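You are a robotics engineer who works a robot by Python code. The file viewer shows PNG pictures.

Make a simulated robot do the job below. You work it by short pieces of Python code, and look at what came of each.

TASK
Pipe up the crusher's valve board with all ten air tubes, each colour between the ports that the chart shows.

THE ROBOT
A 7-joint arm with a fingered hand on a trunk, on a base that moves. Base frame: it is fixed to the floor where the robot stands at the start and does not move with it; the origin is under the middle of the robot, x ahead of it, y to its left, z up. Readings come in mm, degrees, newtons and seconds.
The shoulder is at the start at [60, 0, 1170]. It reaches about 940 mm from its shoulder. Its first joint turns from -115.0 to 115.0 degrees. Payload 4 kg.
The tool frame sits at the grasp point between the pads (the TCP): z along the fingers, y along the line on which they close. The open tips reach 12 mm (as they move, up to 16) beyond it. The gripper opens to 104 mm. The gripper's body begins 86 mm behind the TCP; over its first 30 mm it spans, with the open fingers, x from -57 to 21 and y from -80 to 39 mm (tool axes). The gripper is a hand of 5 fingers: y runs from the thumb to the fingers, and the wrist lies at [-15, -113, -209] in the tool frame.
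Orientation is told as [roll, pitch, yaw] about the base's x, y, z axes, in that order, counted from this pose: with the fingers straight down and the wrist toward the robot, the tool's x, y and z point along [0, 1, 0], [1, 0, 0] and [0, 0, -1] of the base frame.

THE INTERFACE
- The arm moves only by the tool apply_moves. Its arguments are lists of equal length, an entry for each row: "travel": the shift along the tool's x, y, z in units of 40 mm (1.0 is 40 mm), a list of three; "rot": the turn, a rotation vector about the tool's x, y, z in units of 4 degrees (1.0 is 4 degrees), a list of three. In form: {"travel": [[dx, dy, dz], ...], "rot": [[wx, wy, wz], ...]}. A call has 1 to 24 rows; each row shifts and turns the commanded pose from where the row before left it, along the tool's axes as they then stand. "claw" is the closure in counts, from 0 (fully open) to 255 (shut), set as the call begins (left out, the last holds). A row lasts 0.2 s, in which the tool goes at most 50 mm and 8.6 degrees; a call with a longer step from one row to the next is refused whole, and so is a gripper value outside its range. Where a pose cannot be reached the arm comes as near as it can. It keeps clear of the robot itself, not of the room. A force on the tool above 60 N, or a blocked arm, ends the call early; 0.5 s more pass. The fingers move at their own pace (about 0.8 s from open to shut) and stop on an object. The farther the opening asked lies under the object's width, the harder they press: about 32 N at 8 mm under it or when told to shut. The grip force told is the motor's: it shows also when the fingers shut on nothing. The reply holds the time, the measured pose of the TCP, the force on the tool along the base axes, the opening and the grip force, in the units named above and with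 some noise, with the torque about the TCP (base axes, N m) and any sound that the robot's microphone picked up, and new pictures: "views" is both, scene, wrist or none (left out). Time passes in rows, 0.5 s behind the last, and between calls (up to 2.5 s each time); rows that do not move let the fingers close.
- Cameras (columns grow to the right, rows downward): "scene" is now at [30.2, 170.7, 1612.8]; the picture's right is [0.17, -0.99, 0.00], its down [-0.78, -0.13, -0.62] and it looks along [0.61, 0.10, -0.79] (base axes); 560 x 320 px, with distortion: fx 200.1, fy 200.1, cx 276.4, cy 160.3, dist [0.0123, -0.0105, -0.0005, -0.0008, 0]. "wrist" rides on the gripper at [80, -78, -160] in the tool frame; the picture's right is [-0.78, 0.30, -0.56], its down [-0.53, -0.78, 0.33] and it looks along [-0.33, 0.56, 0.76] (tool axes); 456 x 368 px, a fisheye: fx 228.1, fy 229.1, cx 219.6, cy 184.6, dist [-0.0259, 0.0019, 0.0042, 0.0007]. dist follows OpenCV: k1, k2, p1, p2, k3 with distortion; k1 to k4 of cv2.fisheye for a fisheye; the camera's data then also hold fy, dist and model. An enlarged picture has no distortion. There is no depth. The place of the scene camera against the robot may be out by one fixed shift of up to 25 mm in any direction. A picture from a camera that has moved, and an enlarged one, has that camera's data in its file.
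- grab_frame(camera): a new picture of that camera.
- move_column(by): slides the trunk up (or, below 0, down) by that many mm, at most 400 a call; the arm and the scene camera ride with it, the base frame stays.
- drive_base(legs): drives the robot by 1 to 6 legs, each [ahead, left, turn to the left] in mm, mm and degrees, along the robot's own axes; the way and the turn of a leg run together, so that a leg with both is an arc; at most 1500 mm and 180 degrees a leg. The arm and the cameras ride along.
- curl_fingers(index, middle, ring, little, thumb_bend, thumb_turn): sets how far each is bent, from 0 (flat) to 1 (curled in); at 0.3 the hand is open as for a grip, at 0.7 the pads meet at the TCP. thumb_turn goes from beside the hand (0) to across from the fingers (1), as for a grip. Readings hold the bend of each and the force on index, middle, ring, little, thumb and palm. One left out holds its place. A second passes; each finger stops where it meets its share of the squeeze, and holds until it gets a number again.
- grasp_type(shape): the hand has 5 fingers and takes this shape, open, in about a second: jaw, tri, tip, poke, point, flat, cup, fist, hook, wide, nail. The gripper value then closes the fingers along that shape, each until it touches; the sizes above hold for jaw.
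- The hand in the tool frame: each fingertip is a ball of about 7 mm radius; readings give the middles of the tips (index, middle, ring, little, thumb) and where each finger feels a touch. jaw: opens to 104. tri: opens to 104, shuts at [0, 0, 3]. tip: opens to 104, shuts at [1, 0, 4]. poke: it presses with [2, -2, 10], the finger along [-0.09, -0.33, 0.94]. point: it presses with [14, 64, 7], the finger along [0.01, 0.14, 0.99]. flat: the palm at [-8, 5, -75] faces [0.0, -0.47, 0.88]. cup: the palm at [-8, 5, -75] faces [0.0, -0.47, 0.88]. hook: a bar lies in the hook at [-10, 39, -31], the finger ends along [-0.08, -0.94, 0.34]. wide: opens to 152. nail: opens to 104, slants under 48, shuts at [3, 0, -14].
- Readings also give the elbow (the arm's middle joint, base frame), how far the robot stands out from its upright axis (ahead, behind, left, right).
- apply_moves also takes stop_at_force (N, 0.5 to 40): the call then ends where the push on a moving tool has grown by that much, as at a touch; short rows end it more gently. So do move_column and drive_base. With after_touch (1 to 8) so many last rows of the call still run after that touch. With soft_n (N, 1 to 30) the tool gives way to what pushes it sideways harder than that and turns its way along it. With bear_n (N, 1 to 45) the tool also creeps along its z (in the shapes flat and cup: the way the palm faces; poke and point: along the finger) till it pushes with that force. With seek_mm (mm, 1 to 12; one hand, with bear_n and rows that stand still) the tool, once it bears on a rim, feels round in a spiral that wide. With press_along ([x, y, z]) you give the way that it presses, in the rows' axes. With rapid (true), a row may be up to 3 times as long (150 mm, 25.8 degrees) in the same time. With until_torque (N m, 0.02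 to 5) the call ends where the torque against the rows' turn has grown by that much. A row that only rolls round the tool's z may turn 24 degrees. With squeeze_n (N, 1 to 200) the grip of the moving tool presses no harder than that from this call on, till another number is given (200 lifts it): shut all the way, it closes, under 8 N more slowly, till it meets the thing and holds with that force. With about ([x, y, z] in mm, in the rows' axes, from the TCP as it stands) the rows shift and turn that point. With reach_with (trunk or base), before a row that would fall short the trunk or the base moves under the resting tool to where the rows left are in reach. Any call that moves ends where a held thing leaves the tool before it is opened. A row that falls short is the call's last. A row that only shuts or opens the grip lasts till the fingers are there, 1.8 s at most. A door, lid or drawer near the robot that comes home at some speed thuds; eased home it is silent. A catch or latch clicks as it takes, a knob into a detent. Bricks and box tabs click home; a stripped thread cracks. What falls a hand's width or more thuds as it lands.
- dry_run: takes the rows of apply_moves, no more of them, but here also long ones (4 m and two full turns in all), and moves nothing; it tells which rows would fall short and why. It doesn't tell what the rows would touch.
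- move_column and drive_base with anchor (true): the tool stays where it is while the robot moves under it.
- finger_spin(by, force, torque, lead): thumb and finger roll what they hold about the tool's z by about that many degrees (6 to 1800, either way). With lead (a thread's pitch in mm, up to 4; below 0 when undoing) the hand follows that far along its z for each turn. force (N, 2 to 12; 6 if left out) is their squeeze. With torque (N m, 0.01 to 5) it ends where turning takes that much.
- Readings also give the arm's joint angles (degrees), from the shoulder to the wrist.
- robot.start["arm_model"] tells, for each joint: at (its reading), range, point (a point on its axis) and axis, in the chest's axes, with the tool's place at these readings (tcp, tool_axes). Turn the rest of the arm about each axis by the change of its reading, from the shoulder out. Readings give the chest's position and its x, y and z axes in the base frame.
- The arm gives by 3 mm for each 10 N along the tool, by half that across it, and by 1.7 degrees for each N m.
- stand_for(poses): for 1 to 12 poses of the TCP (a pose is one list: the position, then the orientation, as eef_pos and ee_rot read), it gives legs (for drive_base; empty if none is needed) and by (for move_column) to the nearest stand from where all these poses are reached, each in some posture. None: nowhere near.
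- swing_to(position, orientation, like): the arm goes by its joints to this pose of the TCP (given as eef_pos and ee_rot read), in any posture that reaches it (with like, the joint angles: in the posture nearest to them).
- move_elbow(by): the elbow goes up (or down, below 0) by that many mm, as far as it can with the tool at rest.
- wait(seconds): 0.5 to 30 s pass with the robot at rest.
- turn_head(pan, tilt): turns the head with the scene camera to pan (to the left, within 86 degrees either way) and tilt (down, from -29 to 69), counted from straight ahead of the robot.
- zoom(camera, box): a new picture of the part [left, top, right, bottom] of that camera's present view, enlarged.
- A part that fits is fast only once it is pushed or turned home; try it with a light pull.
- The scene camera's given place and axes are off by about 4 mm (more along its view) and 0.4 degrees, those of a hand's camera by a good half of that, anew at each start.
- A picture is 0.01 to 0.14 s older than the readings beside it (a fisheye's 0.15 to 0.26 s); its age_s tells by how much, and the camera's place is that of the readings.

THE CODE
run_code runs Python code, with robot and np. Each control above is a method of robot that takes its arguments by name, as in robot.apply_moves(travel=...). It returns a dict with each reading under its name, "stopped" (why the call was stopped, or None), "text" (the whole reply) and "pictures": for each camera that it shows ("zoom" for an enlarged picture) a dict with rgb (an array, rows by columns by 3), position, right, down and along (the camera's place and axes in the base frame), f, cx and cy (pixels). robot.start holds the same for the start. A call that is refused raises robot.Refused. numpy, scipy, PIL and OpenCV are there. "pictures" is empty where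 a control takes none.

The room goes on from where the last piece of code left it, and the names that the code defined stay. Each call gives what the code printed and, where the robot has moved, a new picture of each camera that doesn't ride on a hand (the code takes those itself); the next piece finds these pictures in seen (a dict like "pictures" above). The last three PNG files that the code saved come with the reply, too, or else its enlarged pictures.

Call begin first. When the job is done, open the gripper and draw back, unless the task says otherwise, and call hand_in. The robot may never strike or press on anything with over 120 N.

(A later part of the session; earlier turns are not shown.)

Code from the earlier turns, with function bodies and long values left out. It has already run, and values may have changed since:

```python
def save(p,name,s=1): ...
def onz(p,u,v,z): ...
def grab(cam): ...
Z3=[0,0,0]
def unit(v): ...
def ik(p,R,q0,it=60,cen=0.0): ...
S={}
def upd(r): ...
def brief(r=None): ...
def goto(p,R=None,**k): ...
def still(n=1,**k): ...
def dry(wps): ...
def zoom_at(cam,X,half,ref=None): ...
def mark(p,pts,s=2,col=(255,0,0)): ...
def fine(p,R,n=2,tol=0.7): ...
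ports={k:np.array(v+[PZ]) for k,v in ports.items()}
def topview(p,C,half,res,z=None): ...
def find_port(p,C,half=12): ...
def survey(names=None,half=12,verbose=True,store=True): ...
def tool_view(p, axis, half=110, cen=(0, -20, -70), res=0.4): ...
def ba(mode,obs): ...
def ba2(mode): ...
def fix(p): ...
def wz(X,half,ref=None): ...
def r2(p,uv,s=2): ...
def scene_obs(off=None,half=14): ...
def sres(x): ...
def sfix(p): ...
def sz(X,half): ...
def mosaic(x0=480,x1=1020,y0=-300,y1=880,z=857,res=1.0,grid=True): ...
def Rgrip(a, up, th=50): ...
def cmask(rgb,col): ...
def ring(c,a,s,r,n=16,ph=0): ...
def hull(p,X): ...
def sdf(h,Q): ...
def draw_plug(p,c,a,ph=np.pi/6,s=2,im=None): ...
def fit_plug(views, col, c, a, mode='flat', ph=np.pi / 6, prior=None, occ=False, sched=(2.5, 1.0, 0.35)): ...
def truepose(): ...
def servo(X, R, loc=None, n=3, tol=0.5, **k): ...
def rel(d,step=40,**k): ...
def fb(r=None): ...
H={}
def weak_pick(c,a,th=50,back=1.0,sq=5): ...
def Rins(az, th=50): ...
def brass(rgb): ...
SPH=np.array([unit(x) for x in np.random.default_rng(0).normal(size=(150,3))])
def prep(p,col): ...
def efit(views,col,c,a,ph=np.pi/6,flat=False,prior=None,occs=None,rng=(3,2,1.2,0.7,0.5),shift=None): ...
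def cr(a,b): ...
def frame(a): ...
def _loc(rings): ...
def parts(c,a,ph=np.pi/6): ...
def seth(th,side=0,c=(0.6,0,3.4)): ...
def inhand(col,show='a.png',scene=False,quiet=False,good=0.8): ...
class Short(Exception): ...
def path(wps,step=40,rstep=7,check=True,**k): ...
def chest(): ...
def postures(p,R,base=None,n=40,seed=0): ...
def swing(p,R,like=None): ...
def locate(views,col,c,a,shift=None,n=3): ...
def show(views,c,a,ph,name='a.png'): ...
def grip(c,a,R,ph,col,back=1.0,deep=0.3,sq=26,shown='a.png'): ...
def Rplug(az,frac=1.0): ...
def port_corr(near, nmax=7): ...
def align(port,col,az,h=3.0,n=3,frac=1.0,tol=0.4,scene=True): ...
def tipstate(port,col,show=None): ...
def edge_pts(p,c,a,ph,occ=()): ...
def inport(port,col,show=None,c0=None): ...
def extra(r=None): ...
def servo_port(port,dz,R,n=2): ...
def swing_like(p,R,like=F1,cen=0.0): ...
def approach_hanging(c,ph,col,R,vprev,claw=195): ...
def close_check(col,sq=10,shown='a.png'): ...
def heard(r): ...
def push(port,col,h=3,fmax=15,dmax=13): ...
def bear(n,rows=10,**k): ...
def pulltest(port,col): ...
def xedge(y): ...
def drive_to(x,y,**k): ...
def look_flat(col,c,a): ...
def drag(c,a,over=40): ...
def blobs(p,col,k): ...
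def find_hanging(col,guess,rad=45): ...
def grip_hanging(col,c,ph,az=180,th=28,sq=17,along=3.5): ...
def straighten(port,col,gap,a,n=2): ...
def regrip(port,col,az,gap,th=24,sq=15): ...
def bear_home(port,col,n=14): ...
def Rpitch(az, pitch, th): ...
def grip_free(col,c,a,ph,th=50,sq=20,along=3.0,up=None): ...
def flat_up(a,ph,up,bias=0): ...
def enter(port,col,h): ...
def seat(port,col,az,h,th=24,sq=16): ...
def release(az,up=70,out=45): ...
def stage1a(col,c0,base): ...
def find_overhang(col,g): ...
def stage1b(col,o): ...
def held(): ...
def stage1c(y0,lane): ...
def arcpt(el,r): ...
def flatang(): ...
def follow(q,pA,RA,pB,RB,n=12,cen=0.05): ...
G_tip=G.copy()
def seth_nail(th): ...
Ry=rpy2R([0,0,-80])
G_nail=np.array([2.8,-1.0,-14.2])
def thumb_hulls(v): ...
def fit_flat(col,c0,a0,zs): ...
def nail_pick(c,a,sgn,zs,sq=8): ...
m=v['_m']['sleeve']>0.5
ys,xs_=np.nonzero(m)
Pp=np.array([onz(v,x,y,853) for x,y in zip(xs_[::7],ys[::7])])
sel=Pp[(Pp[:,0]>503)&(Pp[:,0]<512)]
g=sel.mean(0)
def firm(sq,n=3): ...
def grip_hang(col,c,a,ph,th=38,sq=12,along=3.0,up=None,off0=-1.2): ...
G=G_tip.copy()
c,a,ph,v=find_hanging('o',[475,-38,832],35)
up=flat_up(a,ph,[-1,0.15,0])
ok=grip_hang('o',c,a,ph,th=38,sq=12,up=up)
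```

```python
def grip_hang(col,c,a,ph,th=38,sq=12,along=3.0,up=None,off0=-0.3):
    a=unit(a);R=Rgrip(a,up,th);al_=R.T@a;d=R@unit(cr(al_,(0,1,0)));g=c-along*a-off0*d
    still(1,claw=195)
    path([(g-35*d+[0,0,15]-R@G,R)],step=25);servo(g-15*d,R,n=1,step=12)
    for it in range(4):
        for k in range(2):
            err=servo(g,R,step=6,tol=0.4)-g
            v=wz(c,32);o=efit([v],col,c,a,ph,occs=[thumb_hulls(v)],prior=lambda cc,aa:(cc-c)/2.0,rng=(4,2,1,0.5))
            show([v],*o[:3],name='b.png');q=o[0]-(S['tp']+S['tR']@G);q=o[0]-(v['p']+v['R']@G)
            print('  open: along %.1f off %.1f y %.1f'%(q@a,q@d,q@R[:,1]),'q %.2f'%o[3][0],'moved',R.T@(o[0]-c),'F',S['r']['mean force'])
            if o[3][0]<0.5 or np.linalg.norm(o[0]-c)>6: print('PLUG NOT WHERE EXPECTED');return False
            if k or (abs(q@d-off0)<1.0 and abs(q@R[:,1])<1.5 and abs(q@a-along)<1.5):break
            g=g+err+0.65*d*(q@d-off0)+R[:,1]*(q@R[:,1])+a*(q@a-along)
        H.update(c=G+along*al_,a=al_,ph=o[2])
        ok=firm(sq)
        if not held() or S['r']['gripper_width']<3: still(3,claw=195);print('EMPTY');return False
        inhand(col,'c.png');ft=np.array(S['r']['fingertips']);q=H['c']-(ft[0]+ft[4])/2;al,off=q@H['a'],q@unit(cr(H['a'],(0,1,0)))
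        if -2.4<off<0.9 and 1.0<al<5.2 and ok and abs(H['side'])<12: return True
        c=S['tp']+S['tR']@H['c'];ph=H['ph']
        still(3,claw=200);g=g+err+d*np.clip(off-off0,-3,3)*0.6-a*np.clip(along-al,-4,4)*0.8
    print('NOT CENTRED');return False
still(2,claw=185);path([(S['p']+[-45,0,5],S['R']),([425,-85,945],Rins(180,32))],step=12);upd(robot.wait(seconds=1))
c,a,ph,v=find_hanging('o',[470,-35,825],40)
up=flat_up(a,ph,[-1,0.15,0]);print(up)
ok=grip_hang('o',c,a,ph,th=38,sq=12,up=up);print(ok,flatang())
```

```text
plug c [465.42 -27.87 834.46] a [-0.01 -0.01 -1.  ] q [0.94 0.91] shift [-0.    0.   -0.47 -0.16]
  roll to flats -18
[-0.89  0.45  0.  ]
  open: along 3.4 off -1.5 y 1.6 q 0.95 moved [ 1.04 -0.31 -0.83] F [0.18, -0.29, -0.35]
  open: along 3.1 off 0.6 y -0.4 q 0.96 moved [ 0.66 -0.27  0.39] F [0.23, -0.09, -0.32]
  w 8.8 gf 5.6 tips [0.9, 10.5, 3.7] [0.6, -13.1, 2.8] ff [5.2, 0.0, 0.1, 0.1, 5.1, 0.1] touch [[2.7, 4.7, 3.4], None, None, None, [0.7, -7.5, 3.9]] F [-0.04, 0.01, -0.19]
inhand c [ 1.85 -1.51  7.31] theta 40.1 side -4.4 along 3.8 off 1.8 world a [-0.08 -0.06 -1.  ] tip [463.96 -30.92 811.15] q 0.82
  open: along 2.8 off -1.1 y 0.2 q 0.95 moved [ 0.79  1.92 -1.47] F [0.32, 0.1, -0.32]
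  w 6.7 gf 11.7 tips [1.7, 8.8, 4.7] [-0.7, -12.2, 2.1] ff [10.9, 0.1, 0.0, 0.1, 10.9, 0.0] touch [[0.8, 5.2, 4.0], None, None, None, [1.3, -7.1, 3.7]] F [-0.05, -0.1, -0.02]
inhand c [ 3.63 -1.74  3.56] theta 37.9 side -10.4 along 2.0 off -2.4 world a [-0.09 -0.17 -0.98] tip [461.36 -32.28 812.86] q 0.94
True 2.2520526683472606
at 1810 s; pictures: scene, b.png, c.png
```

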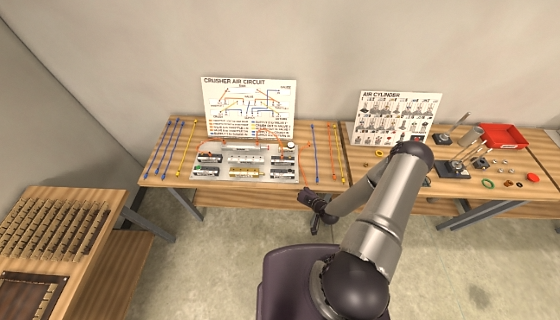

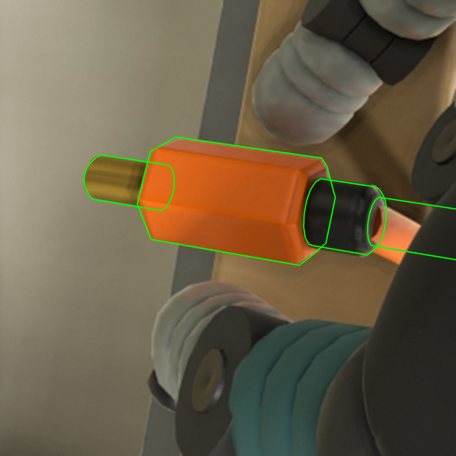

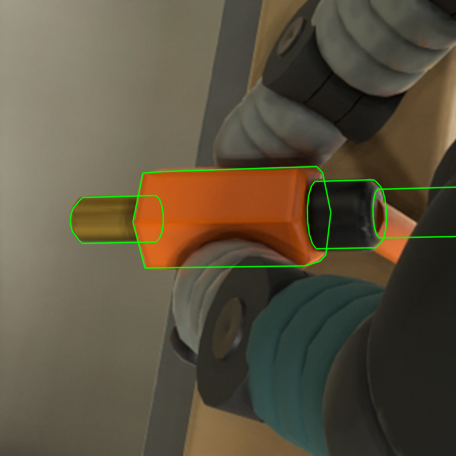

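```python
for i in range(3):
    upd(robot.wait(seconds=3));inhand('o','c.png');fb()
save(sz(S['p'],8),'a.png',1.3)
```

```text
inhand c [ 3.8  -1.73  3.54] theta 38.6 side -5.9 along 1.8 off -2.2 world a [-0.07 -0.1  -0.99] tip [462.22 -31.35 812.6 ] q 0.96
  w 6.3 gf 12.2 tips [1.7, 8.8, 4.7] [0.2, -12.4, 2.4] ff [11.0, 0.0, 0.0, 0.0, 11.1, 0.0] touch [[0.3, 5.0, 4.5], None, None, None, [2.2, -8.1, 2.7]] F [0.08, 0.09, -0.11]
inhand c [ 3.8  -1.73  3.54] theta 38.6 side -5.8 along 1.8 off -2.2 world a [-0.07 -0.1  -0.99] tip [462.22 -31.29 812.65] q 0.96
  w 6.3 gf 11.7 tips [1.7, 8.8, 4.7] [0.2, -12.4, 2.4] ff [10.9, 0.0, 0.1, 0.0, 11.0, 0.0] touch [[0.5, 4.9, 4.2], None, None, None, [2.7, -7.2, 3.1]] F [0.02, 0.11, 0.09]
inhand c [ 3.63 -1.75  3.31] theta 38.3 side -6.8 along 1.5 off -2.2 world a [-0.07 -0.11 -0.99] tip [462.14 -31.67 812.98] q 0.96
  w 6.6 gf 12.0 tips [1.7, 8.8, 4.7] [0.2, -12.4, 2.4] ff [11.3, 0.1, 0.0, 0.1, 11.3, 0.0] touch [[1.4, 5.1, 4.4], None, None, None, [1.2, -6.8, 3.3]] F [0.15, 0.08, -0.14]
at 1819 s; pictures: scene, c.png, a.png
```

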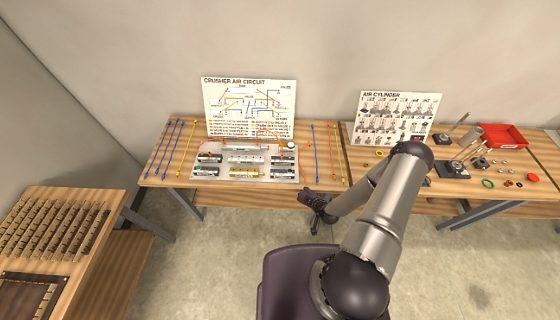

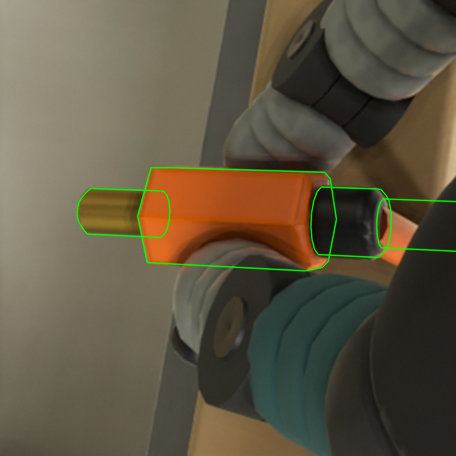

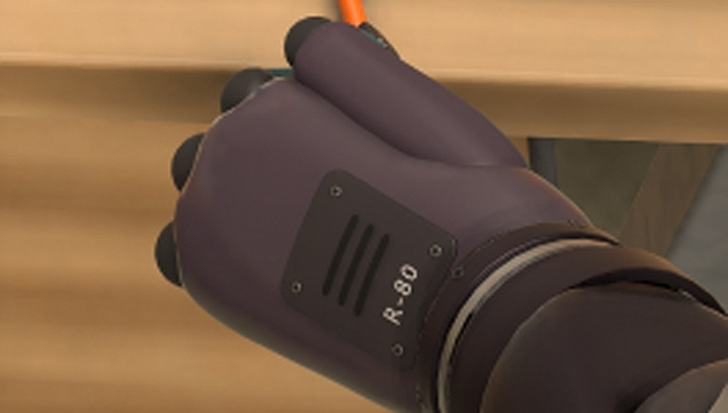

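```python
R5=Rins(152,38);P=ports['T2in']
path([([462,-30,885],S['R']),([520,-15,945],R5)],step=8,rstep=3);fb();assert held()
upd(robot.drive_base(legs=[[30,90,0]],anchor=True));brief()
path([([590,70,975],R5),(P+[-15,-3,70],R5),(P+[0,0,50],R5)],step=8,rstep=3);still(2);fb();brief();assert held()
inhand('o','b.png');save(grab('wrist'),'w.png',1.5);save(sz([660,50,880],50),'a.png',1.6)
```

```text
w 6.6 gf 12.2 tips [1.7, 8.8, 4.7] [0.2, -12.4, 2.4] ff [11.2, 0.0, 0.1, 0.0, 11.3, 0.1] touch [[1.3, 5.0, 3.4], None, None, None, [1.3, -7.1, 3.1]] F [0.6, -0.1, 0.3]
t 1826.0 p [518.9, -15.0, 942.8] rot [-38.3, 0.0, 62.0] F [-0.3, 0.0, -0.5] w 6.4 q [49.4, 70.7, 21.0, 117.4, -46.6, -38.5, -76.4]
  w 5.4 gf 12.1 tips [4.1, 9.1, 5.2] [-1.3, -12.3, 2.5] ff [11.3, 0.0, 0.0, 0.0, 9.5, 0.0] touch [[3.1, 5.0, 4.1], None, None, None, [0.6, -7.0, 2.8]] F [-1.44, 0.3, 0.79]
t 1833.5 p [663.9, 135.5, 940.7] rot [-38.2, 0.1, 61.8] F [-1.44, 0.3, 0.79] w 5.4 q [19.0, 73.0, 24.9, 98.0, -16.2, -31.2, -78.4]
inhand c [ 3.43 -1.77  4.01] theta 41.8 side -19.2 along 1.4 off -1.4 world a [-0.21 -0.26 -0.94] tip [658.77 128.15 914.63] q 0.78
at 1834 s; pictures: scene, b.png, w.png, a.png
```

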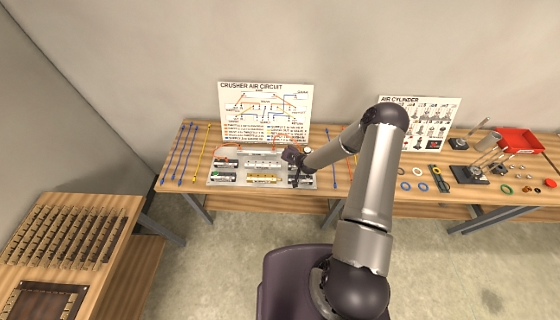

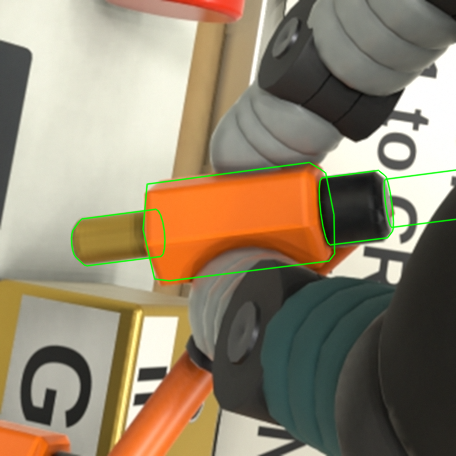

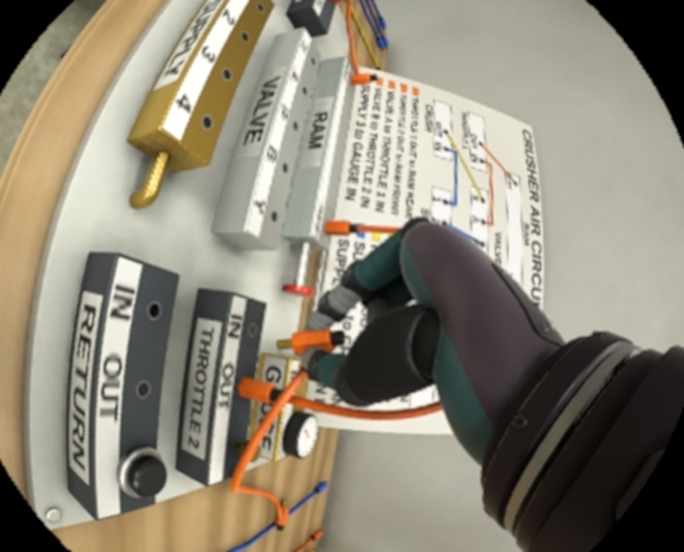

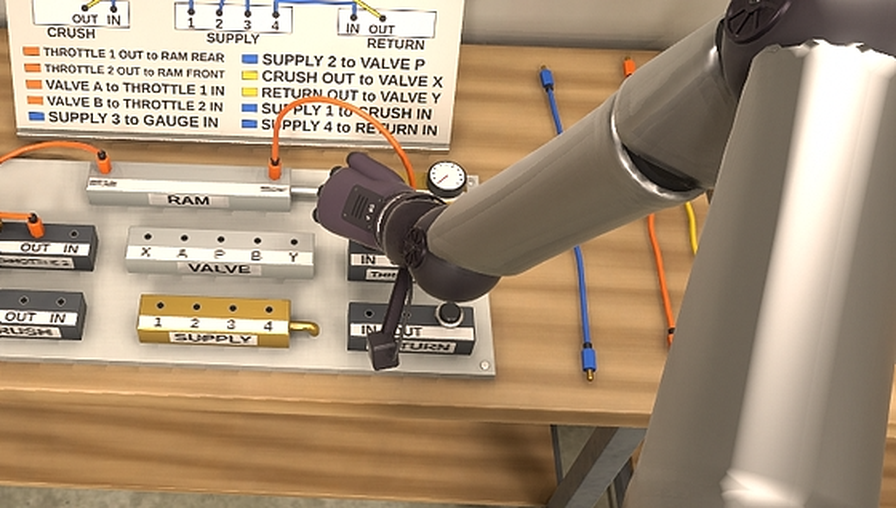

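```python
R5=Rins(122,38)
path([(P+[-15,10,55],R5),(P+[0,3,48],R5)],step=6,rstep=3);still(3);fb();brief();assert held()
inhand('o','b.png');save(grab('wrist'),'w.png',1.5)
```

```text
w 5.3 gf 12.0 tips [4.1, 9.1, 5.2] [-1.9, -12.2, 3.4] ff [11.1, 0.0, 0.1, 0.1, 10.3, 0.1] touch [[3.2, 5.0, 4.5], None, None, None, [-0.5, -7.2, 3.1]] F [-0.39, 0.3, -0.09]
t 1837.9 p [662.0, 137.0, 941.3] rot [-37.7, 0.2, 32.4] F [-0.39, 0.3, -0.09] w 5.3 q [3.3, 71.4, 20.4, 96.2, 28.8, -44.3, -82.8]
inhand c [ 2.55 -1.89  5.11] theta 37.8 side -16.3 along 1.6 off -0.6 world a [-0.24 -0.15 -0.96] tip [656.84 131.69 914.44] q 0.71
at 1838 s; pictures: scene, b.png, w.png
```

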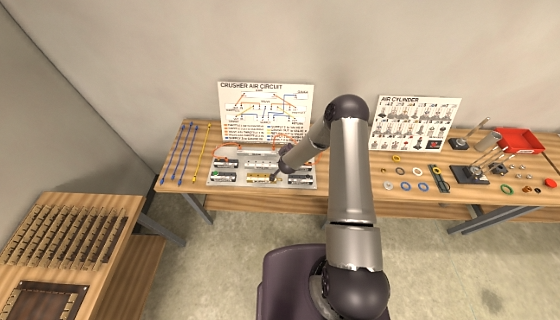

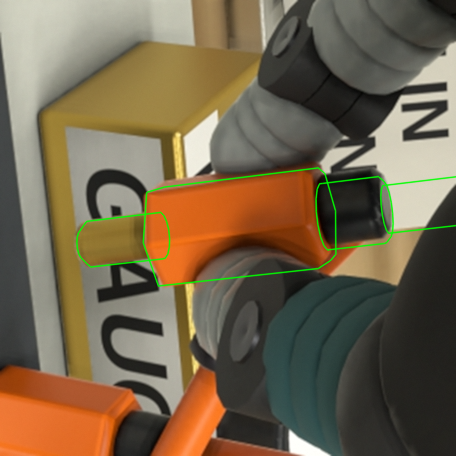

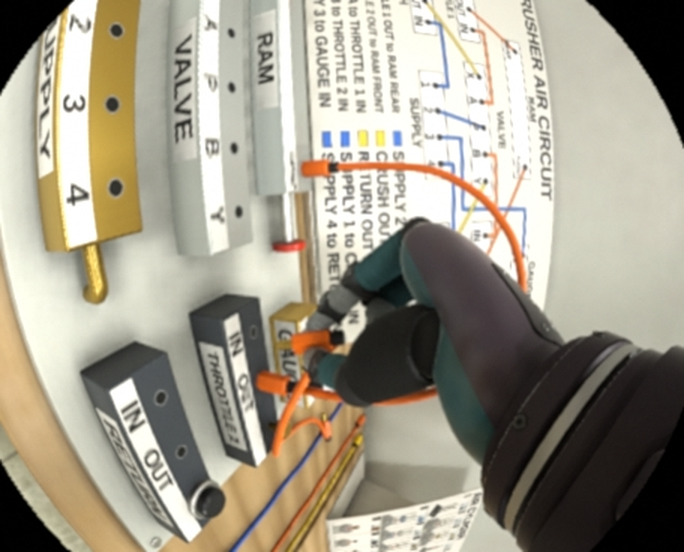

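```python
e=align('T2in','o',122,h=2.5);fb();brief()
F0=np.array(S['r']['mean force']);T0=np.array(S['r']['wrist_torque']);print(F0,T0)
```

```text
tip-port [-6.28 -2.3  22.53] tilt 16.5 th 37.8 side -16.3 q 0.72 corr [0.41 0.71 0.09] 7
tip-port [ 0.1  -3.46  6.12] tilt 3.7 th 35.0 side -19.0 q 0.66 corr [ 0.67 -0.18  0.31] 7
tip-port [-0.2   0.96  4.  ] tilt 0.7 th 34.2 side -18.8 q 0.61 corr [0.73 0.53 0.37] 7
tip-port [-0.15 -0.11  2.05] tilt 1.0 th 34.4 side -18.3 q 0.79 corr [-0.45 -0.57  0.34] 7
  w 5.3 gf 12.8 tips [4.1, 9.1, 5.2] [-1.9, -12.2, 3.4] ff [11.0, 0.0, 0.0, 0.1, 11.1, 0.0] touch [[2.2, 4.7, 3.6], None, None, None, [0.7, -6.7, 3.8]] F [-0.38, 0.26, -0.36]
t 1842.9 p [663.2, 135.7, 921.9] rot [-35.0, -19.1, 31.8] F [-0.38, 0.26, -0.36] w 5.3 q [11.4, 81.5, 22.5, 97.9, 1.4, -62.3, -61.3]
[-0.38  0.26 -0.36] [-0.02 -0.01  0.01]
at 1843 s; pictures: scene, a.png
```

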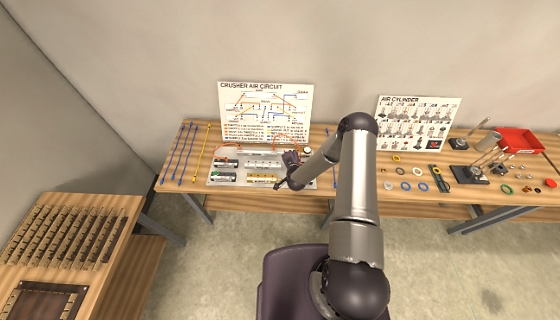

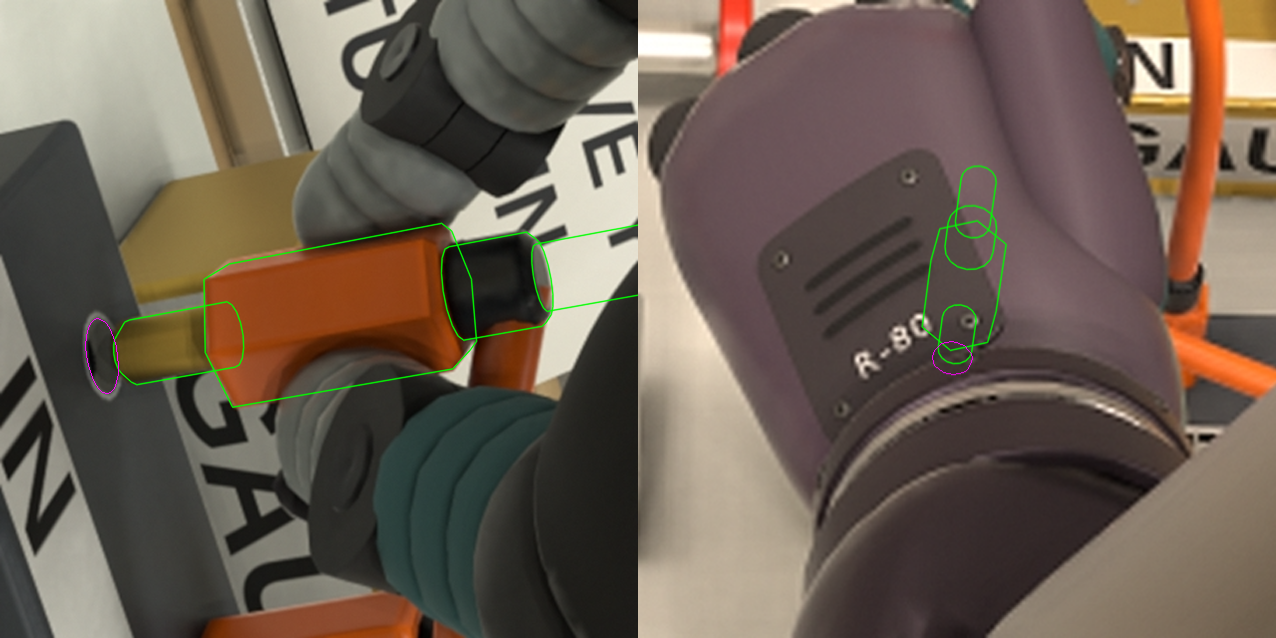

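```python
def logp(port,col,c0):
    gap,a=inport(port,col,'b.png',c0=c0);r=S['r'];F=np.array(r['mean force']);T=np.array(r['wrist_torque'])
    M=T*1000+np.cross(S['p']-ports[port],F);print('     z',S['p'][2].round(1),'M at mouth',M.round(),'tips',r['fingertips'][0],r['fingertips'][4],r['finger forces'][0],r['finger forces'][4]);return gap,a,F
gap=13
for i in range(7):
    rel([0,0,-2],step=2);still(3);gap,a,F=logp('T2in','o',gap+9.5)
    if F[2]>6.5:break
```

```text
gap 8.9 a [-0.11  0.04 -0.99] q 0.34 F [-0.25, 0.41, -0.17] G-axis [-2.22  0.71  4.03] []
     z 919.4 M at mouth [-31. -17.  -1.] tips [2.9, 4.8, 2.9] [-2.5, -9.3, 2.4] 9.1 8.9
  gap 10.1 a [ 0.04  0.02 -1.  ] q 0.33 F [0.51, 0.24, 3.79] G-axis [1.28 1.51 1.37] []
     z 918.0 M at mouth [  6.  44. -50.] tips [3.2, 5.8, 4.2] [-2.9, -7.4, 1.7] 9.5 9.7
  gap 9.8 a [ 0.03  0.04 -1.  ] q 0.29 F [0.67, 0.69, 5.25] G-axis [0.64 1.99 1.28] []
     z 918.1 M at mouth [-3. -3.  8.] tips [3.2, 5.8, 4.2] [-2.9, -7.4, 1.7] 10.0 9.8
  gap 10.4 a [ 0.04 -0.04 -1.  ] q 0.29 F [0.84, 1.48, 6.87] G-axis [ 0.91  1.03 -0.  ] []
     z 916.3 M at mouth [ 17. -16. -22.] tips [3.6, 5.9, 4.7] [-3.9, -7.4, 1.1] 10.3 9.9
at 1848 s; pictures: scene, b.png
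```

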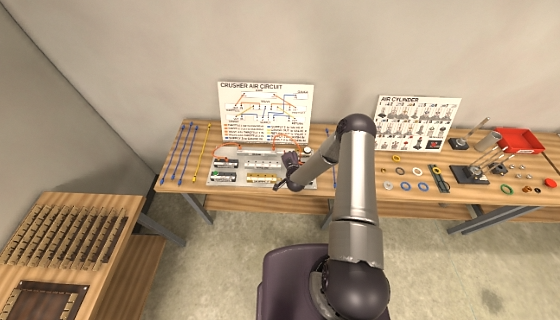

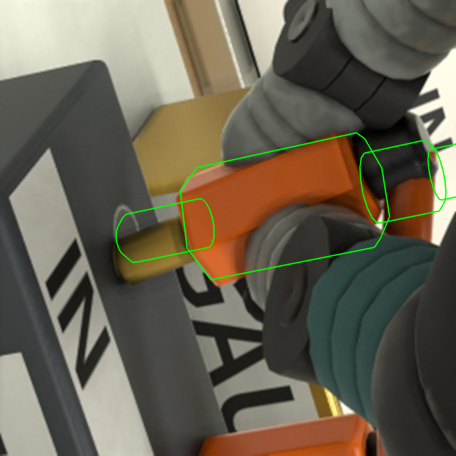

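```python
rel([0,0,7],step=2);still(2);fb();print(S['r']['bend'])
w=fix(grab('wrist'));p,R=w['p'],w['R'];v=wz(p+R@G,36,w);occ=thumb_hulls(v);best=None
for off in (0,-4,-8):
    for sd in (-15,-30):
        t=np.radians(35);s=np.radians(sd);al=np.array([np.sin(t)*np.cos(s),np.sin(s),np.cos(t)*np.cos(s)]);d=np.array([-np.cos(t),0,np.sin(t)])
        o=efit([v],'o',p+R@(np.array([0.3,-1.5,3])+2*al+off*d),R@al,H['ph'],occs=[occ],rng=(4,2,1.2,0.7,0.5))
        print(off,sd,R.T@(o[0]-p),R.T@o[1],o[3])
        if best is None or o[3][0]>best[3][0]:best=o
show([v],*best[:3],name='a.png');save(wz(p+R@G,70,w),'b.png',1.3)
```

```text
w 4.5 gf 11.4 tips [3.6, 5.9, 4.7] [-3.1, -7.2, 1.2] ff [9.9, 0.0, 0.1, 0.1, 9.9, 0.1] touch [[4.2, 4.9, 3.0], None, None, None, [-2.0, -6.0, 2.4]] F [-0.07, -0.18, 0.0]
[0.7, 1.0, 1.0, 1.0, 0.68, 1.0]
0 -15 [ 2.52 -3.07  0.96] [ 0.43 -0.45  0.79] [0.7543859481811523]
0 -30 [-5.12  4.26 19.32] [ 0.49 -0.51  0.71] [0.648120105266571]
-4 -15 [-5.73  5.32 21.15] [ 0.67 -0.71  0.22] [0.6790252923965454]
-4 -30 [ 2.62 -3.17  0.71] [ 0.43 -0.44  0.79] [0.7543859481811523]
-8 -15 [-5.58  4.75 20.54] [ 0.49 -0.51  0.71] [0.6635116338729858]
-8 -30 [-5.59  5.05 20.72] [ 0.68 -0.71  0.21] [0.6421525478363037]
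at 1851 s; pictures: scene, a.png, b.png
```

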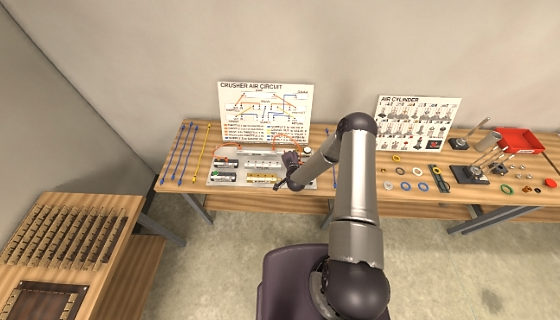

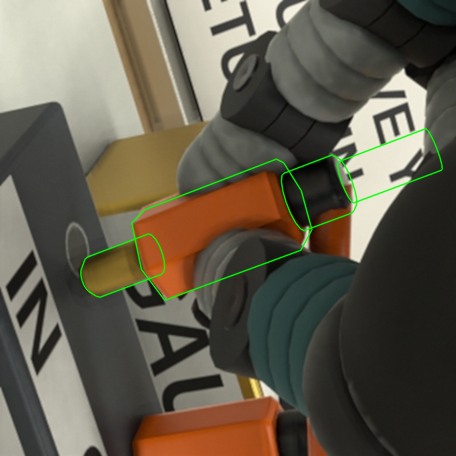

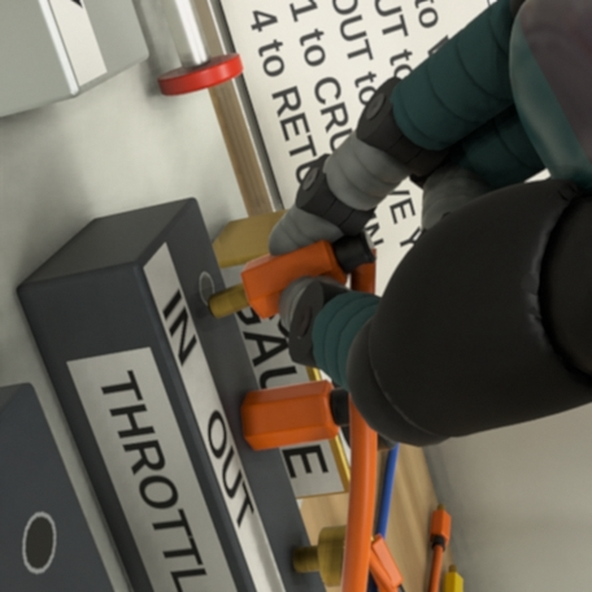

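```python
R5=Rins(140,38)
path([(S['p']+[-5,5,30],S['R']),([590,70,975],R5),([520,-15,945],Rins(160,38))],step=8,rstep=3);fb();assert held()
upd(robot.drive_base(legs=[[-30,-90,0]],anchor=True))
path([([485,-32,895],Rins(175,38))],step=8,rstep=3);still(2);fb();brief()
save(grab('wrist'),'w.png',1.5);save(sz([640,-30,860],50),'a.png',1.6)
```

```text
w 4.5 gf 11.6 tips [3.6, 5.9, 4.7] [-3.1, -7.2, 1.2] ff [10.0, 0.0, 0.0, 0.0, 9.9, 0.0] touch [[4.2, 5.4, 2.0], None, None, None, [-2.3, -6.3, 1.8]] F [-0.1, -0.7, -0.5]
  w 4.5 gf 12.0 tips [3.7, 5.1, 3.4] [-3.1, -7.2, 1.2] ff [10.0, 0.0, 0.0, 0.0, 9.8, 0.0] touch [[4.6, 4.5, 2.5], None, None, None, [-2.3, -6.4, 1.6]] F [0.26, 0.13, -0.53]
t 1864.2 p [485.0, -34.4, 895.3] rot [-38.1, 0.0, 85.1] F [0.26, 0.13, -0.53] w 4.5 q [33.0, 75.9, 9.6, 109.1, -69.1, -43.5, -62.8]
at 1864 s; pictures: scene, w.png, a.png
```

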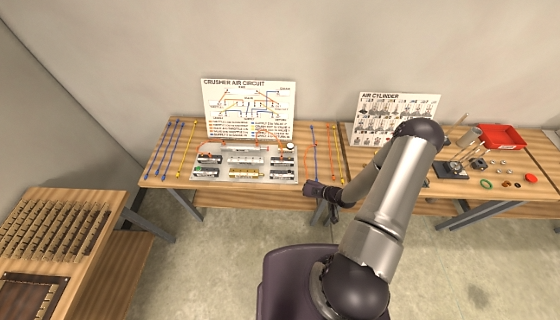

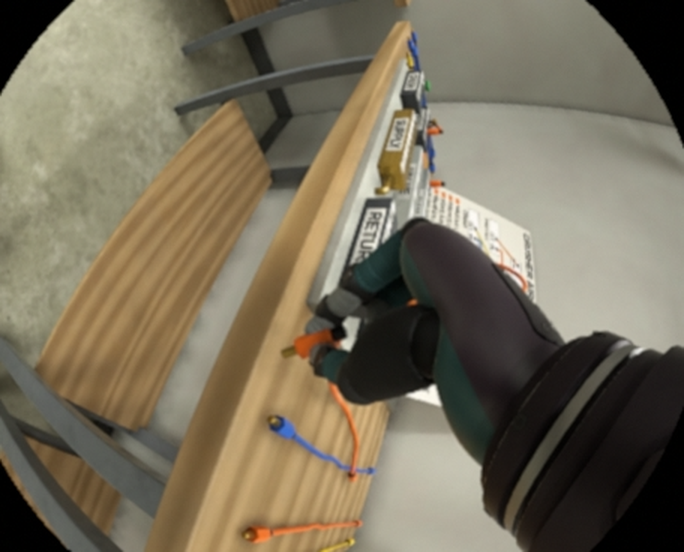

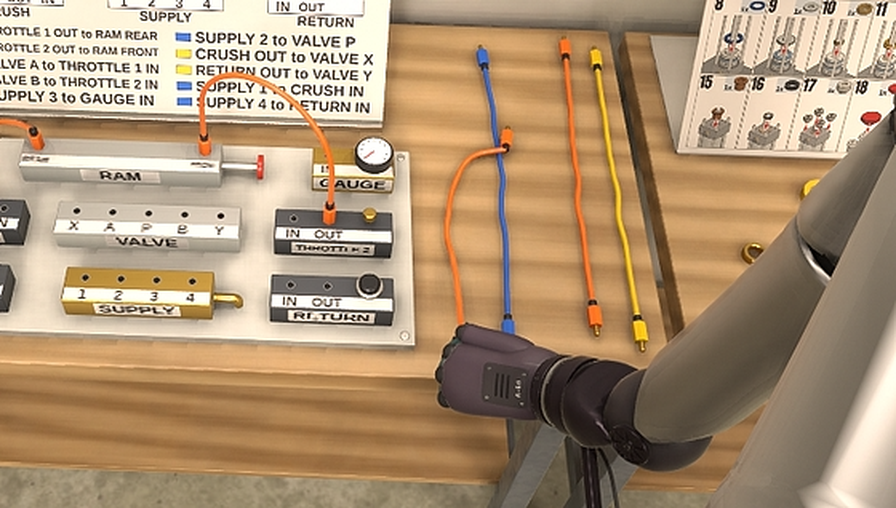

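```python
path([([470,-34,870],S['R']),([470,-34,839],S['R'])],step=6);still(1)
still(4,claw=195);path([(S['p']+[-40,0,5],S['R']),([420,-85,950],Rins(180,32))],step=12)
r=upd(robot.grasp_type(shape='tri'));ims=[]
for cl in (170,200,225,255):
    r=still(4,claw=cl,squeeze_n=10);print(cl,r['gripper_width'],r['bend'],r['fingertips'])
    if cl in (200,255): ims.append(wz(S['p']+S['R']@[0,0,-10],60)['rgb'])
save(np.hstack(ims),'a.png');still(3,claw=190)
c,a,ph,v=find_hanging('o',[470,-34,834],35)
```

```text
170 34.2 [0.57, 0.57, 0.95, 0.96, 0.57, 1.0] [[7.9, 24.2, 4.3], [-9.1, 24.1, 3.6], [-24.9, -6.8, -54.4], [-35.7, -7.7, -61.6], [-0.2, -26.3, 3.5]]
200 22.6 [0.61, 0.61, 0.95, 0.96, 0.61, 1.0] [[8.1, 18.2, 4.3], [-9.2, 18.2, 4.4], [-24.2, -6.8, -55.9], [-35.7, -7.7, -61.6], [0.4, -19.3, 3.0]]
225 12.3 [0.65, 0.66, 0.95, 0.96, 0.65, 1.0] [[8.0, 12.8, 3.2], [-8.6, 13.4, 3.8], [-25.4, -7.9, -55.2], [-35.7, -7.7, -61.6], [0.2, -13.9, 3.5]]
255 0.0 [0.7, 0.71, 1.0, 1.0, 0.7, 1.0] [[9.2, 3.9, 3.6], [-8.9, 4.5, 3.5], [-24.8, -7.1, -64.0], [-35.8, -7.4, -69.6], [0.5, -1.6, 2.0]]
plug c [470.06 -29.02 836.17] a [-0.  0. -1.] q [0.97 0.88] shift [-0.    0.   -0.65  0.33]
at 1881 s; pictures: scene, a.png, c.png
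```

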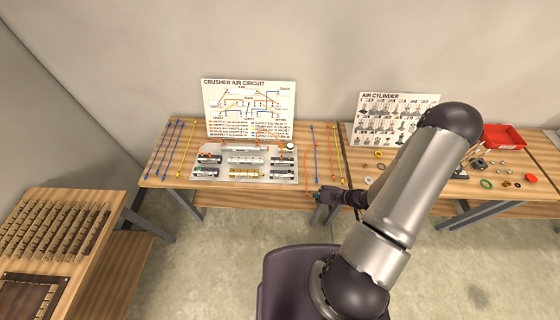

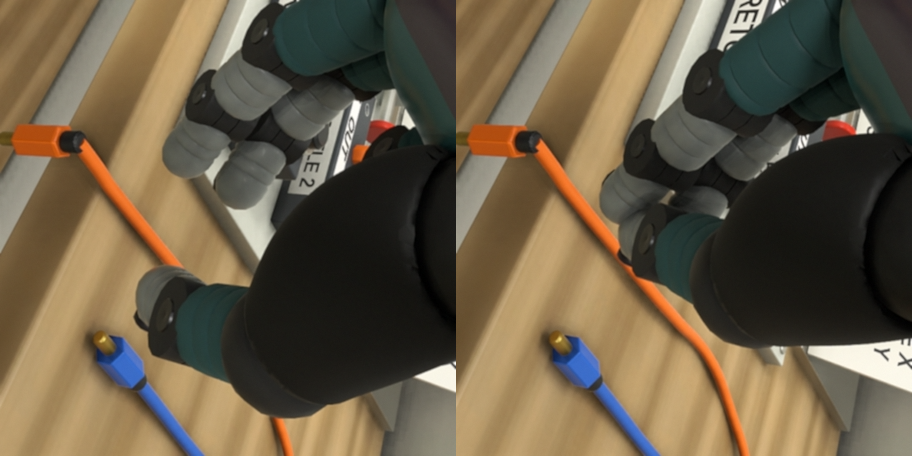

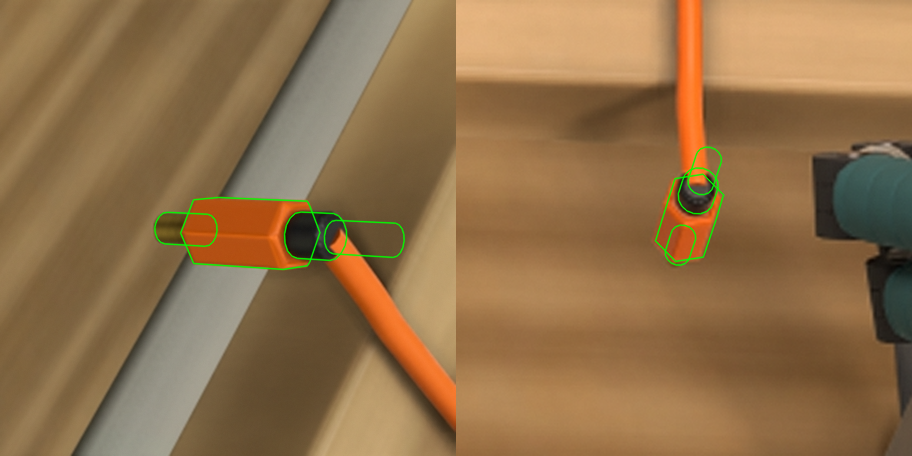

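```python
G_tri=np.array([-0.3,0.8,3.6]);G=G_tri.copy()
def pinch_mid():
    ft=np.array(S['r']['fingertips'])
    if ft[1,2]>-15: m=(ft[0]+ft[1])/2;return np.array([(m[0]*0.7+ft[4,0]*0.3),(m[1]+ft[4,1])/2+1.3,(m[2]+ft[4,2])/2])
    return (ft[0]+ft[4])/2
def inhand(col,show='a.png',quiet=False,good=0.8,**k):
    ref=fix(grab('wrist'));p,R=ref['p'],ref['R'];S['tp'],S['tR']=p,R
    mid=pinch_mid()
    v=wz(p+R@(mid+[2,0,3]),32,ref);occ=thumb_hulls(v)
    def prior(cc,aa):
        cl=R.T@(cc-p);al=R.T@aa;q=cl+al*((mid-cl)@al)
        return np.array([(q[1]-mid[1])/1.0,(q-mid)@unit(cr(al,(0,1,0)))/1.2])
    best=efit([v],col,p+R@H['c'],R@H['a'],H['ph'],prior=prior,occs=[occ])
    if best[3][0]<good:
        prep(v,col);st=4;V,U=np.mgrid[0:456:st,0:456:st];Q=np.stack([U.ravel(),V.ravel()],1).astype(float)
        ok=np.all([sdf(h,Q)>0 for h in occ],0);Q=Q[ok];ms=v['_m']['sleeve'][::st,::st].ravel()[ok];mn=v['_m']['nip'][::st,::st].ravel()[ok];cand=[]
        for th in range(-10,91,10):
            for sd in (-24,-16,-8,0,8,16):
                for al in (-4,0,4):
                    t=np.radians(th);s=np.radians(sd);a=np.array([np.sin(t)*np.cos(s),np.sin(s),np.cos(t)*np.cos(s)]);c=mid+al*a
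                    pt=parts(p+R@c,R@a);A=sdf(hull(v,pt['sleeve']),Q)<0;B=(sdf(hull(v,pt['nip']),Q)<0)&~A
                    cand.append(((2*ms[A]-1).sum()+2*(2*mn[B]-0.7).sum(),c,a))
        cand.sort(key=lambda x:-x[0])
        for _,c,a in cand[:2]:
            for ph in (0,0.35,0.7):
                o=efit([v],col,p+R@c,R@a,ph,prior=prior,occs=[occ])
                if o[3][0]>best[3][0]:best=o
            if best[3][0]>good:break
    c,a,ph,q_,_=best
    H.update(c=R.T@(c-p),a=R.T@a,ph=ph,v=v,q=q_[0]);al=H['a'];q=H['c']-mid
    H['th']=np.degrees(np.arctan2(al[0],al[2]));H['side']=np.degrees(np.arcsin(al[1]));H['along']=q@al;H['off']=q@unit(np.cross(al,[0,1,0]))
    if not quiet:print('inhand c',H['c'],'theta %.1f side %.1f'%(H['th'],H['side']),'along %.1f off %.1f'%(H['along'],H['off']),'world a',a,'q %.2f'%q_[0])
    H['im']=draw_plug(v,c,a,ph,s=1)
    if show: save(H['im'],show)
    return c,a
def fb(r=None):
    r=r or S['r'];ft=r['fingertips'];ff=r['finger forces']
    print('  w',r['gripper_width'],'gf',r['gripper_force'],'tips',ft[0],ft[1] if ft[1][2]>-15 else '',ft[4],'ff',ff[0],ff[1],ff[4],'F',r.get('mean force',r['contact_force']))
def held(): return S['r']['finger forces'][4]>1.5
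R=Rins(175,25);al_=R.T@a;d=R@unit(cr(al_,(0,1,0)));g=c-1.5*a
path([(g-35*d+[0,0,25]-R@G,R)],step=25,claw=185);servo(g-15*d+[0,0,3],R,n=1,step=12);print(servo(g,R,step=6)-g)
v=wz(c,32);o=efit([v],'o',c,a,ph,occs=[thumb_hulls(v)],prior=lambda cc,aa:(cc-c)/2.0,rng=(4,2,1,0.5));print(R.T@(o[0]-c),o[3]);show([v],*o[:3],name='b.png')
H.update(c=G+1.5*al_,a=al_,ph=o[2])
for sq in (8,14,20):
    r=still(6,claw=255,squeeze_n=sq);fb();print(r['touch']);inhand('o','c.png')
```

```text
[-0.88  1.16 -0.48]
[ 0.02  0.24 -1.42] [0.8536627292633057]
  w 4.2 gf 5.5 tips [9.2, 7.3, 4.3] [-9.0, 8.9, 4.4] [0.4, -10.7, 3.1] ff 2.4 3.5 4.7 F [-0.05, 0.0, -0.14]
[[4.1, 4.7, 5.6], [-5.4, 6.1, 1.5], None, None, [0.5, -6.6, 2.7]]
inhand c [-0.66  0.04  2.44] theta 16.0 side -5.6 along -1.5 off 0.5 world a [ 0.15 -0.11 -0.98] q 0.67
  w 4.1 gf 11.3 tips [9.4, 5.4, 4.7] [-9.0, 8.9, 4.4] [0.4, -10.7, 3.1] ff 5.6 7.2 9.8 F [0.57, -0.15, -0.05]
[[4.5, 4.1, 4.7], [-4.3, 6.2, 1.7], None, None, [1.7, -5.4, 2.3]]
inhand c [-0.17 -0.01  1.87] theta 14.8 side -6.0 along -2.0 off -0.1 world a [ 0.17 -0.12 -0.98] q 0.61
  w 2.5 gf 15.6 tips [9.4, 5.4, 4.7] [-9.1, 7.5, 3.3] [0.4, -10.6, 2.9] ff 9.4 12.6 14.9 F [0.25, -0.12, -0.05]
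[[4.9, 3.7, 4.9], [-5.2, 5.6, 3.1], None, None, [0.8, -4.7, 3.0]]
inhand c [0.05 0.09 1.3 ] theta 12.2 side -6.9 along -2.2 off -0.3 world a [ 0.21 -0.14 -0.97] q 0.54
at 1893 s; pictures: scene, b.png, c.png
```

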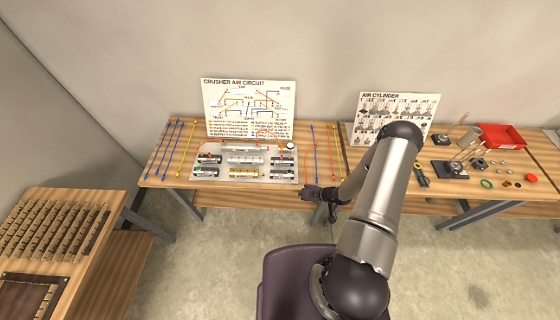

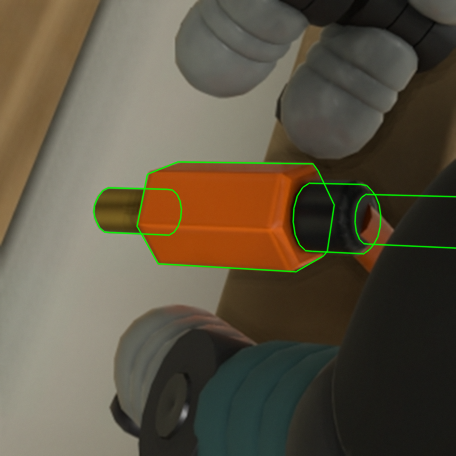

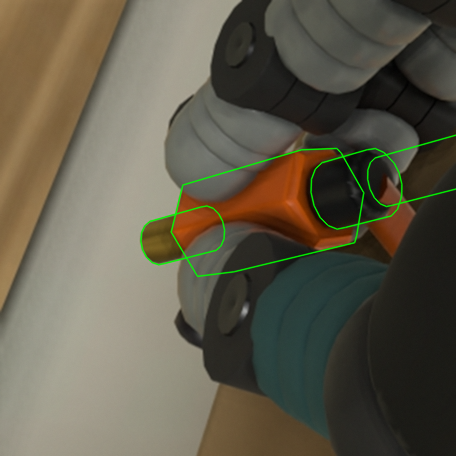

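```python
_th_old=thumb_hulls
def thumb_hulls(v):
    out=_th_old(v);ft=np.array(S['r']['fingertips'])
    if ft[1,2]>-15:
        p,R=v['p'],v['R'];out.append(hull(v,p+np.vstack([ft[0]+7.6*SPH,ft[0]+[0,9,-18]+8.5*SPH])@R.T))
    return out
def grip_tri(col,c,a,ph,up,th=12,sq=18,along=4.5,approach=True):
    a=unit(a);R=Rgrip(a,up,th);al_=R.T@a;d=R@unit(cr(al_,(0,1,0)));g=c-along*a
    if approach:
        path([(g-35*d-25*a-R@G,R)],step=25,claw=185);servo(g-15*d-3*a,R,n=1,step=12)
    err=servo(g,R,step=6)-g
    v=wz(c,32);o=efit([v],col,c,a,ph,occs=[thumb_hulls(v)],prior=lambda cc,aa:(cc-c)/1.5,rng=(4,2,1,0.5));print('  open: err',err,'moved',R.T@(o[0]-c),o[3],S['r']['mean force']);show([v],*o[:3],name='b.png')
    if o[3][0]<0.45 or np.linalg.norm(o[0]-c)>5: print('PLUG NOT WHERE EXPECTED');return False
    H.update(c=G+along*al_,a=al_,ph=o[2])
    r=still(7,claw=255,squeeze_n=sq);fb();inhand(col,'c.png',good=0.6)
    ff=r['finger forces'];return min(ff[0],ff[1])>0.2*sq and ff[4]>0.55*sq and H['along']>1.5
still(4,claw=185);path([(S['p']+[-35,0,10],S['R']),([420,-85,950],Rins(180,32))],step=12);upd(robot.wait(seconds=1))
c,a,ph,v=find_hanging('o',c,30)
ok=grip_tri('o',c,a,ph,[-1,0.1,0]);print(ok)
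upd(robot.wait(seconds=4));fb();inhand('o','c.png',good=0.6)
```

```text
plug c [467.31 -26.31 837.16] a [-0.01 -0.   -1.  ] q [0.99 0.85] shift [ 0.    0.   -0.02  0.5 ]
  open: err [-0.52 -0.71 -0.42] moved [ 1.14 -1.   -1.54] [0.9561403393745422] [-0.3, -0.01, -0.6]
  w 2.2 gf 12.5 tips [9.2, 7.9, 4.6] [-9.7, 8.2, 4.1] [1.0, -6.0, 2.5] ff 6.3 7.4 10.9 F [0.22, -0.07, 0.0]
inhand c [1.6  3.25 4.22] theta 8.5 side -8.0 along 0.9 off -1.3 world a [ 0.04 -0.15 -0.99] q 0.74
False
  w 2.4 gf 14.3 tips [9.4, 9.2, 4.5] [-9.2, 8.4, 4.0] [1.9, -5.4, 1.4] ff 8.7 9.5 12.0 F [0.06, 0.03, 0.02]
inhand c [1.92 3.65 5.13] theta 10.1 side -8.6 along 2.4 off -0.9 world a [ 0.01 -0.16 -0.99] q 0.70
at 1911 s; pictures: scene, b.png, c.png
```

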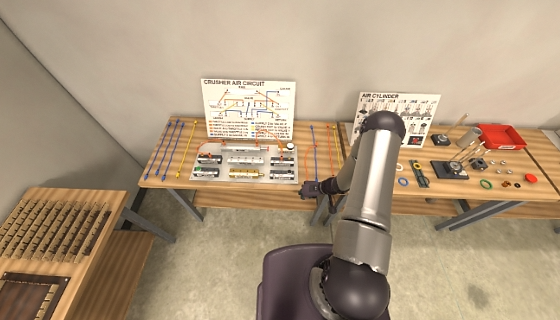

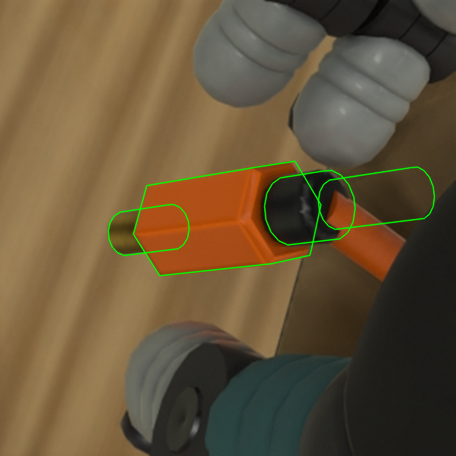

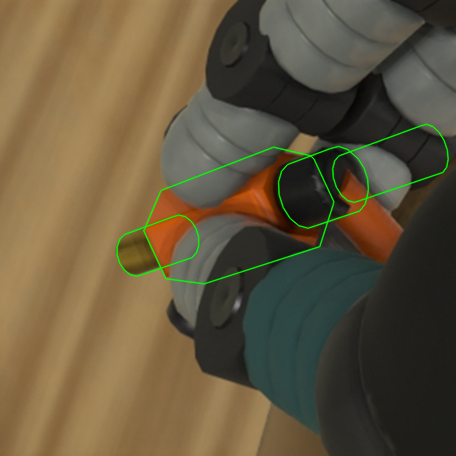

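```python
path([(S['p']+[-3,0,50],S['R']),([520,-15,945],Rins(155,12))],step=8,rstep=3);fb();assert held()
upd(robot.drive_base(legs=[[40,100,0]],anchor=True));brief()
R5=Rins(122,14)
path([([580,70,965],Rins(130,14)),(P+[-45,10,55],R5)],step=8,rstep=3);fb();assert held()
r=path([(P+[0,0,45],R5)],step=6,stop_at_force=5);still(2);fb();brief()
inhand('o','b.png',good=0.6);save(grab('wrist'),'w.png',1.5);save(sz([680,120,950],45),'a.png',1.6)
```

```text
w 2.4 gf 14.6 tips [9.4, 9.2, 4.5] [-9.2, 8.4, 4.0] [1.9, -5.4, 1.4] ff 9.1 9.9 12.2 F [0.8, 0.2, -0.2]
t 1918.2 p [520.7, -9.7, 944.4] rot [-11.8, -0.1, 65.3] F [0.8, 0.3, -0.1] w 2.4 q [28.0, 61.9, -1.7, 105.0, -95.0, -39.5, 1.7]
  w 2.4 gf 13.9 tips [9.4, 9.2, 4.5] [-9.2, 8.4, 4.0] [1.9, -5.4, 1.4] ff 9.9 10.6 12.0 F [-0.2, -1.2, -0.3]
  w 2.4 gf 14.8 tips [9.4, 9.2, 4.5] [-9.2, 8.4, 4.0] [1.9, -5.4, 1.4] ff 10.0 11.0 12.0 F [-0.32, 0.03, -0.19]
t 1926.6 p [662.7, 133.3, 938.4] rot [-14.1, 0.0, 32.1] F [-0.32, 0.03, -0.19] w 2.4 q [-0.8, 65.3, 1.3, 94.8, -22.0, -19.9, -12.7]
inhand c [2.11 3.74 4.71] theta 9.8 side -9.8 along 1.9 off -1.1 world a [-0.1  -0.15 -0.98] q 0.78
at 1927 s; pictures: scene, b.png, w.png, a.png
```

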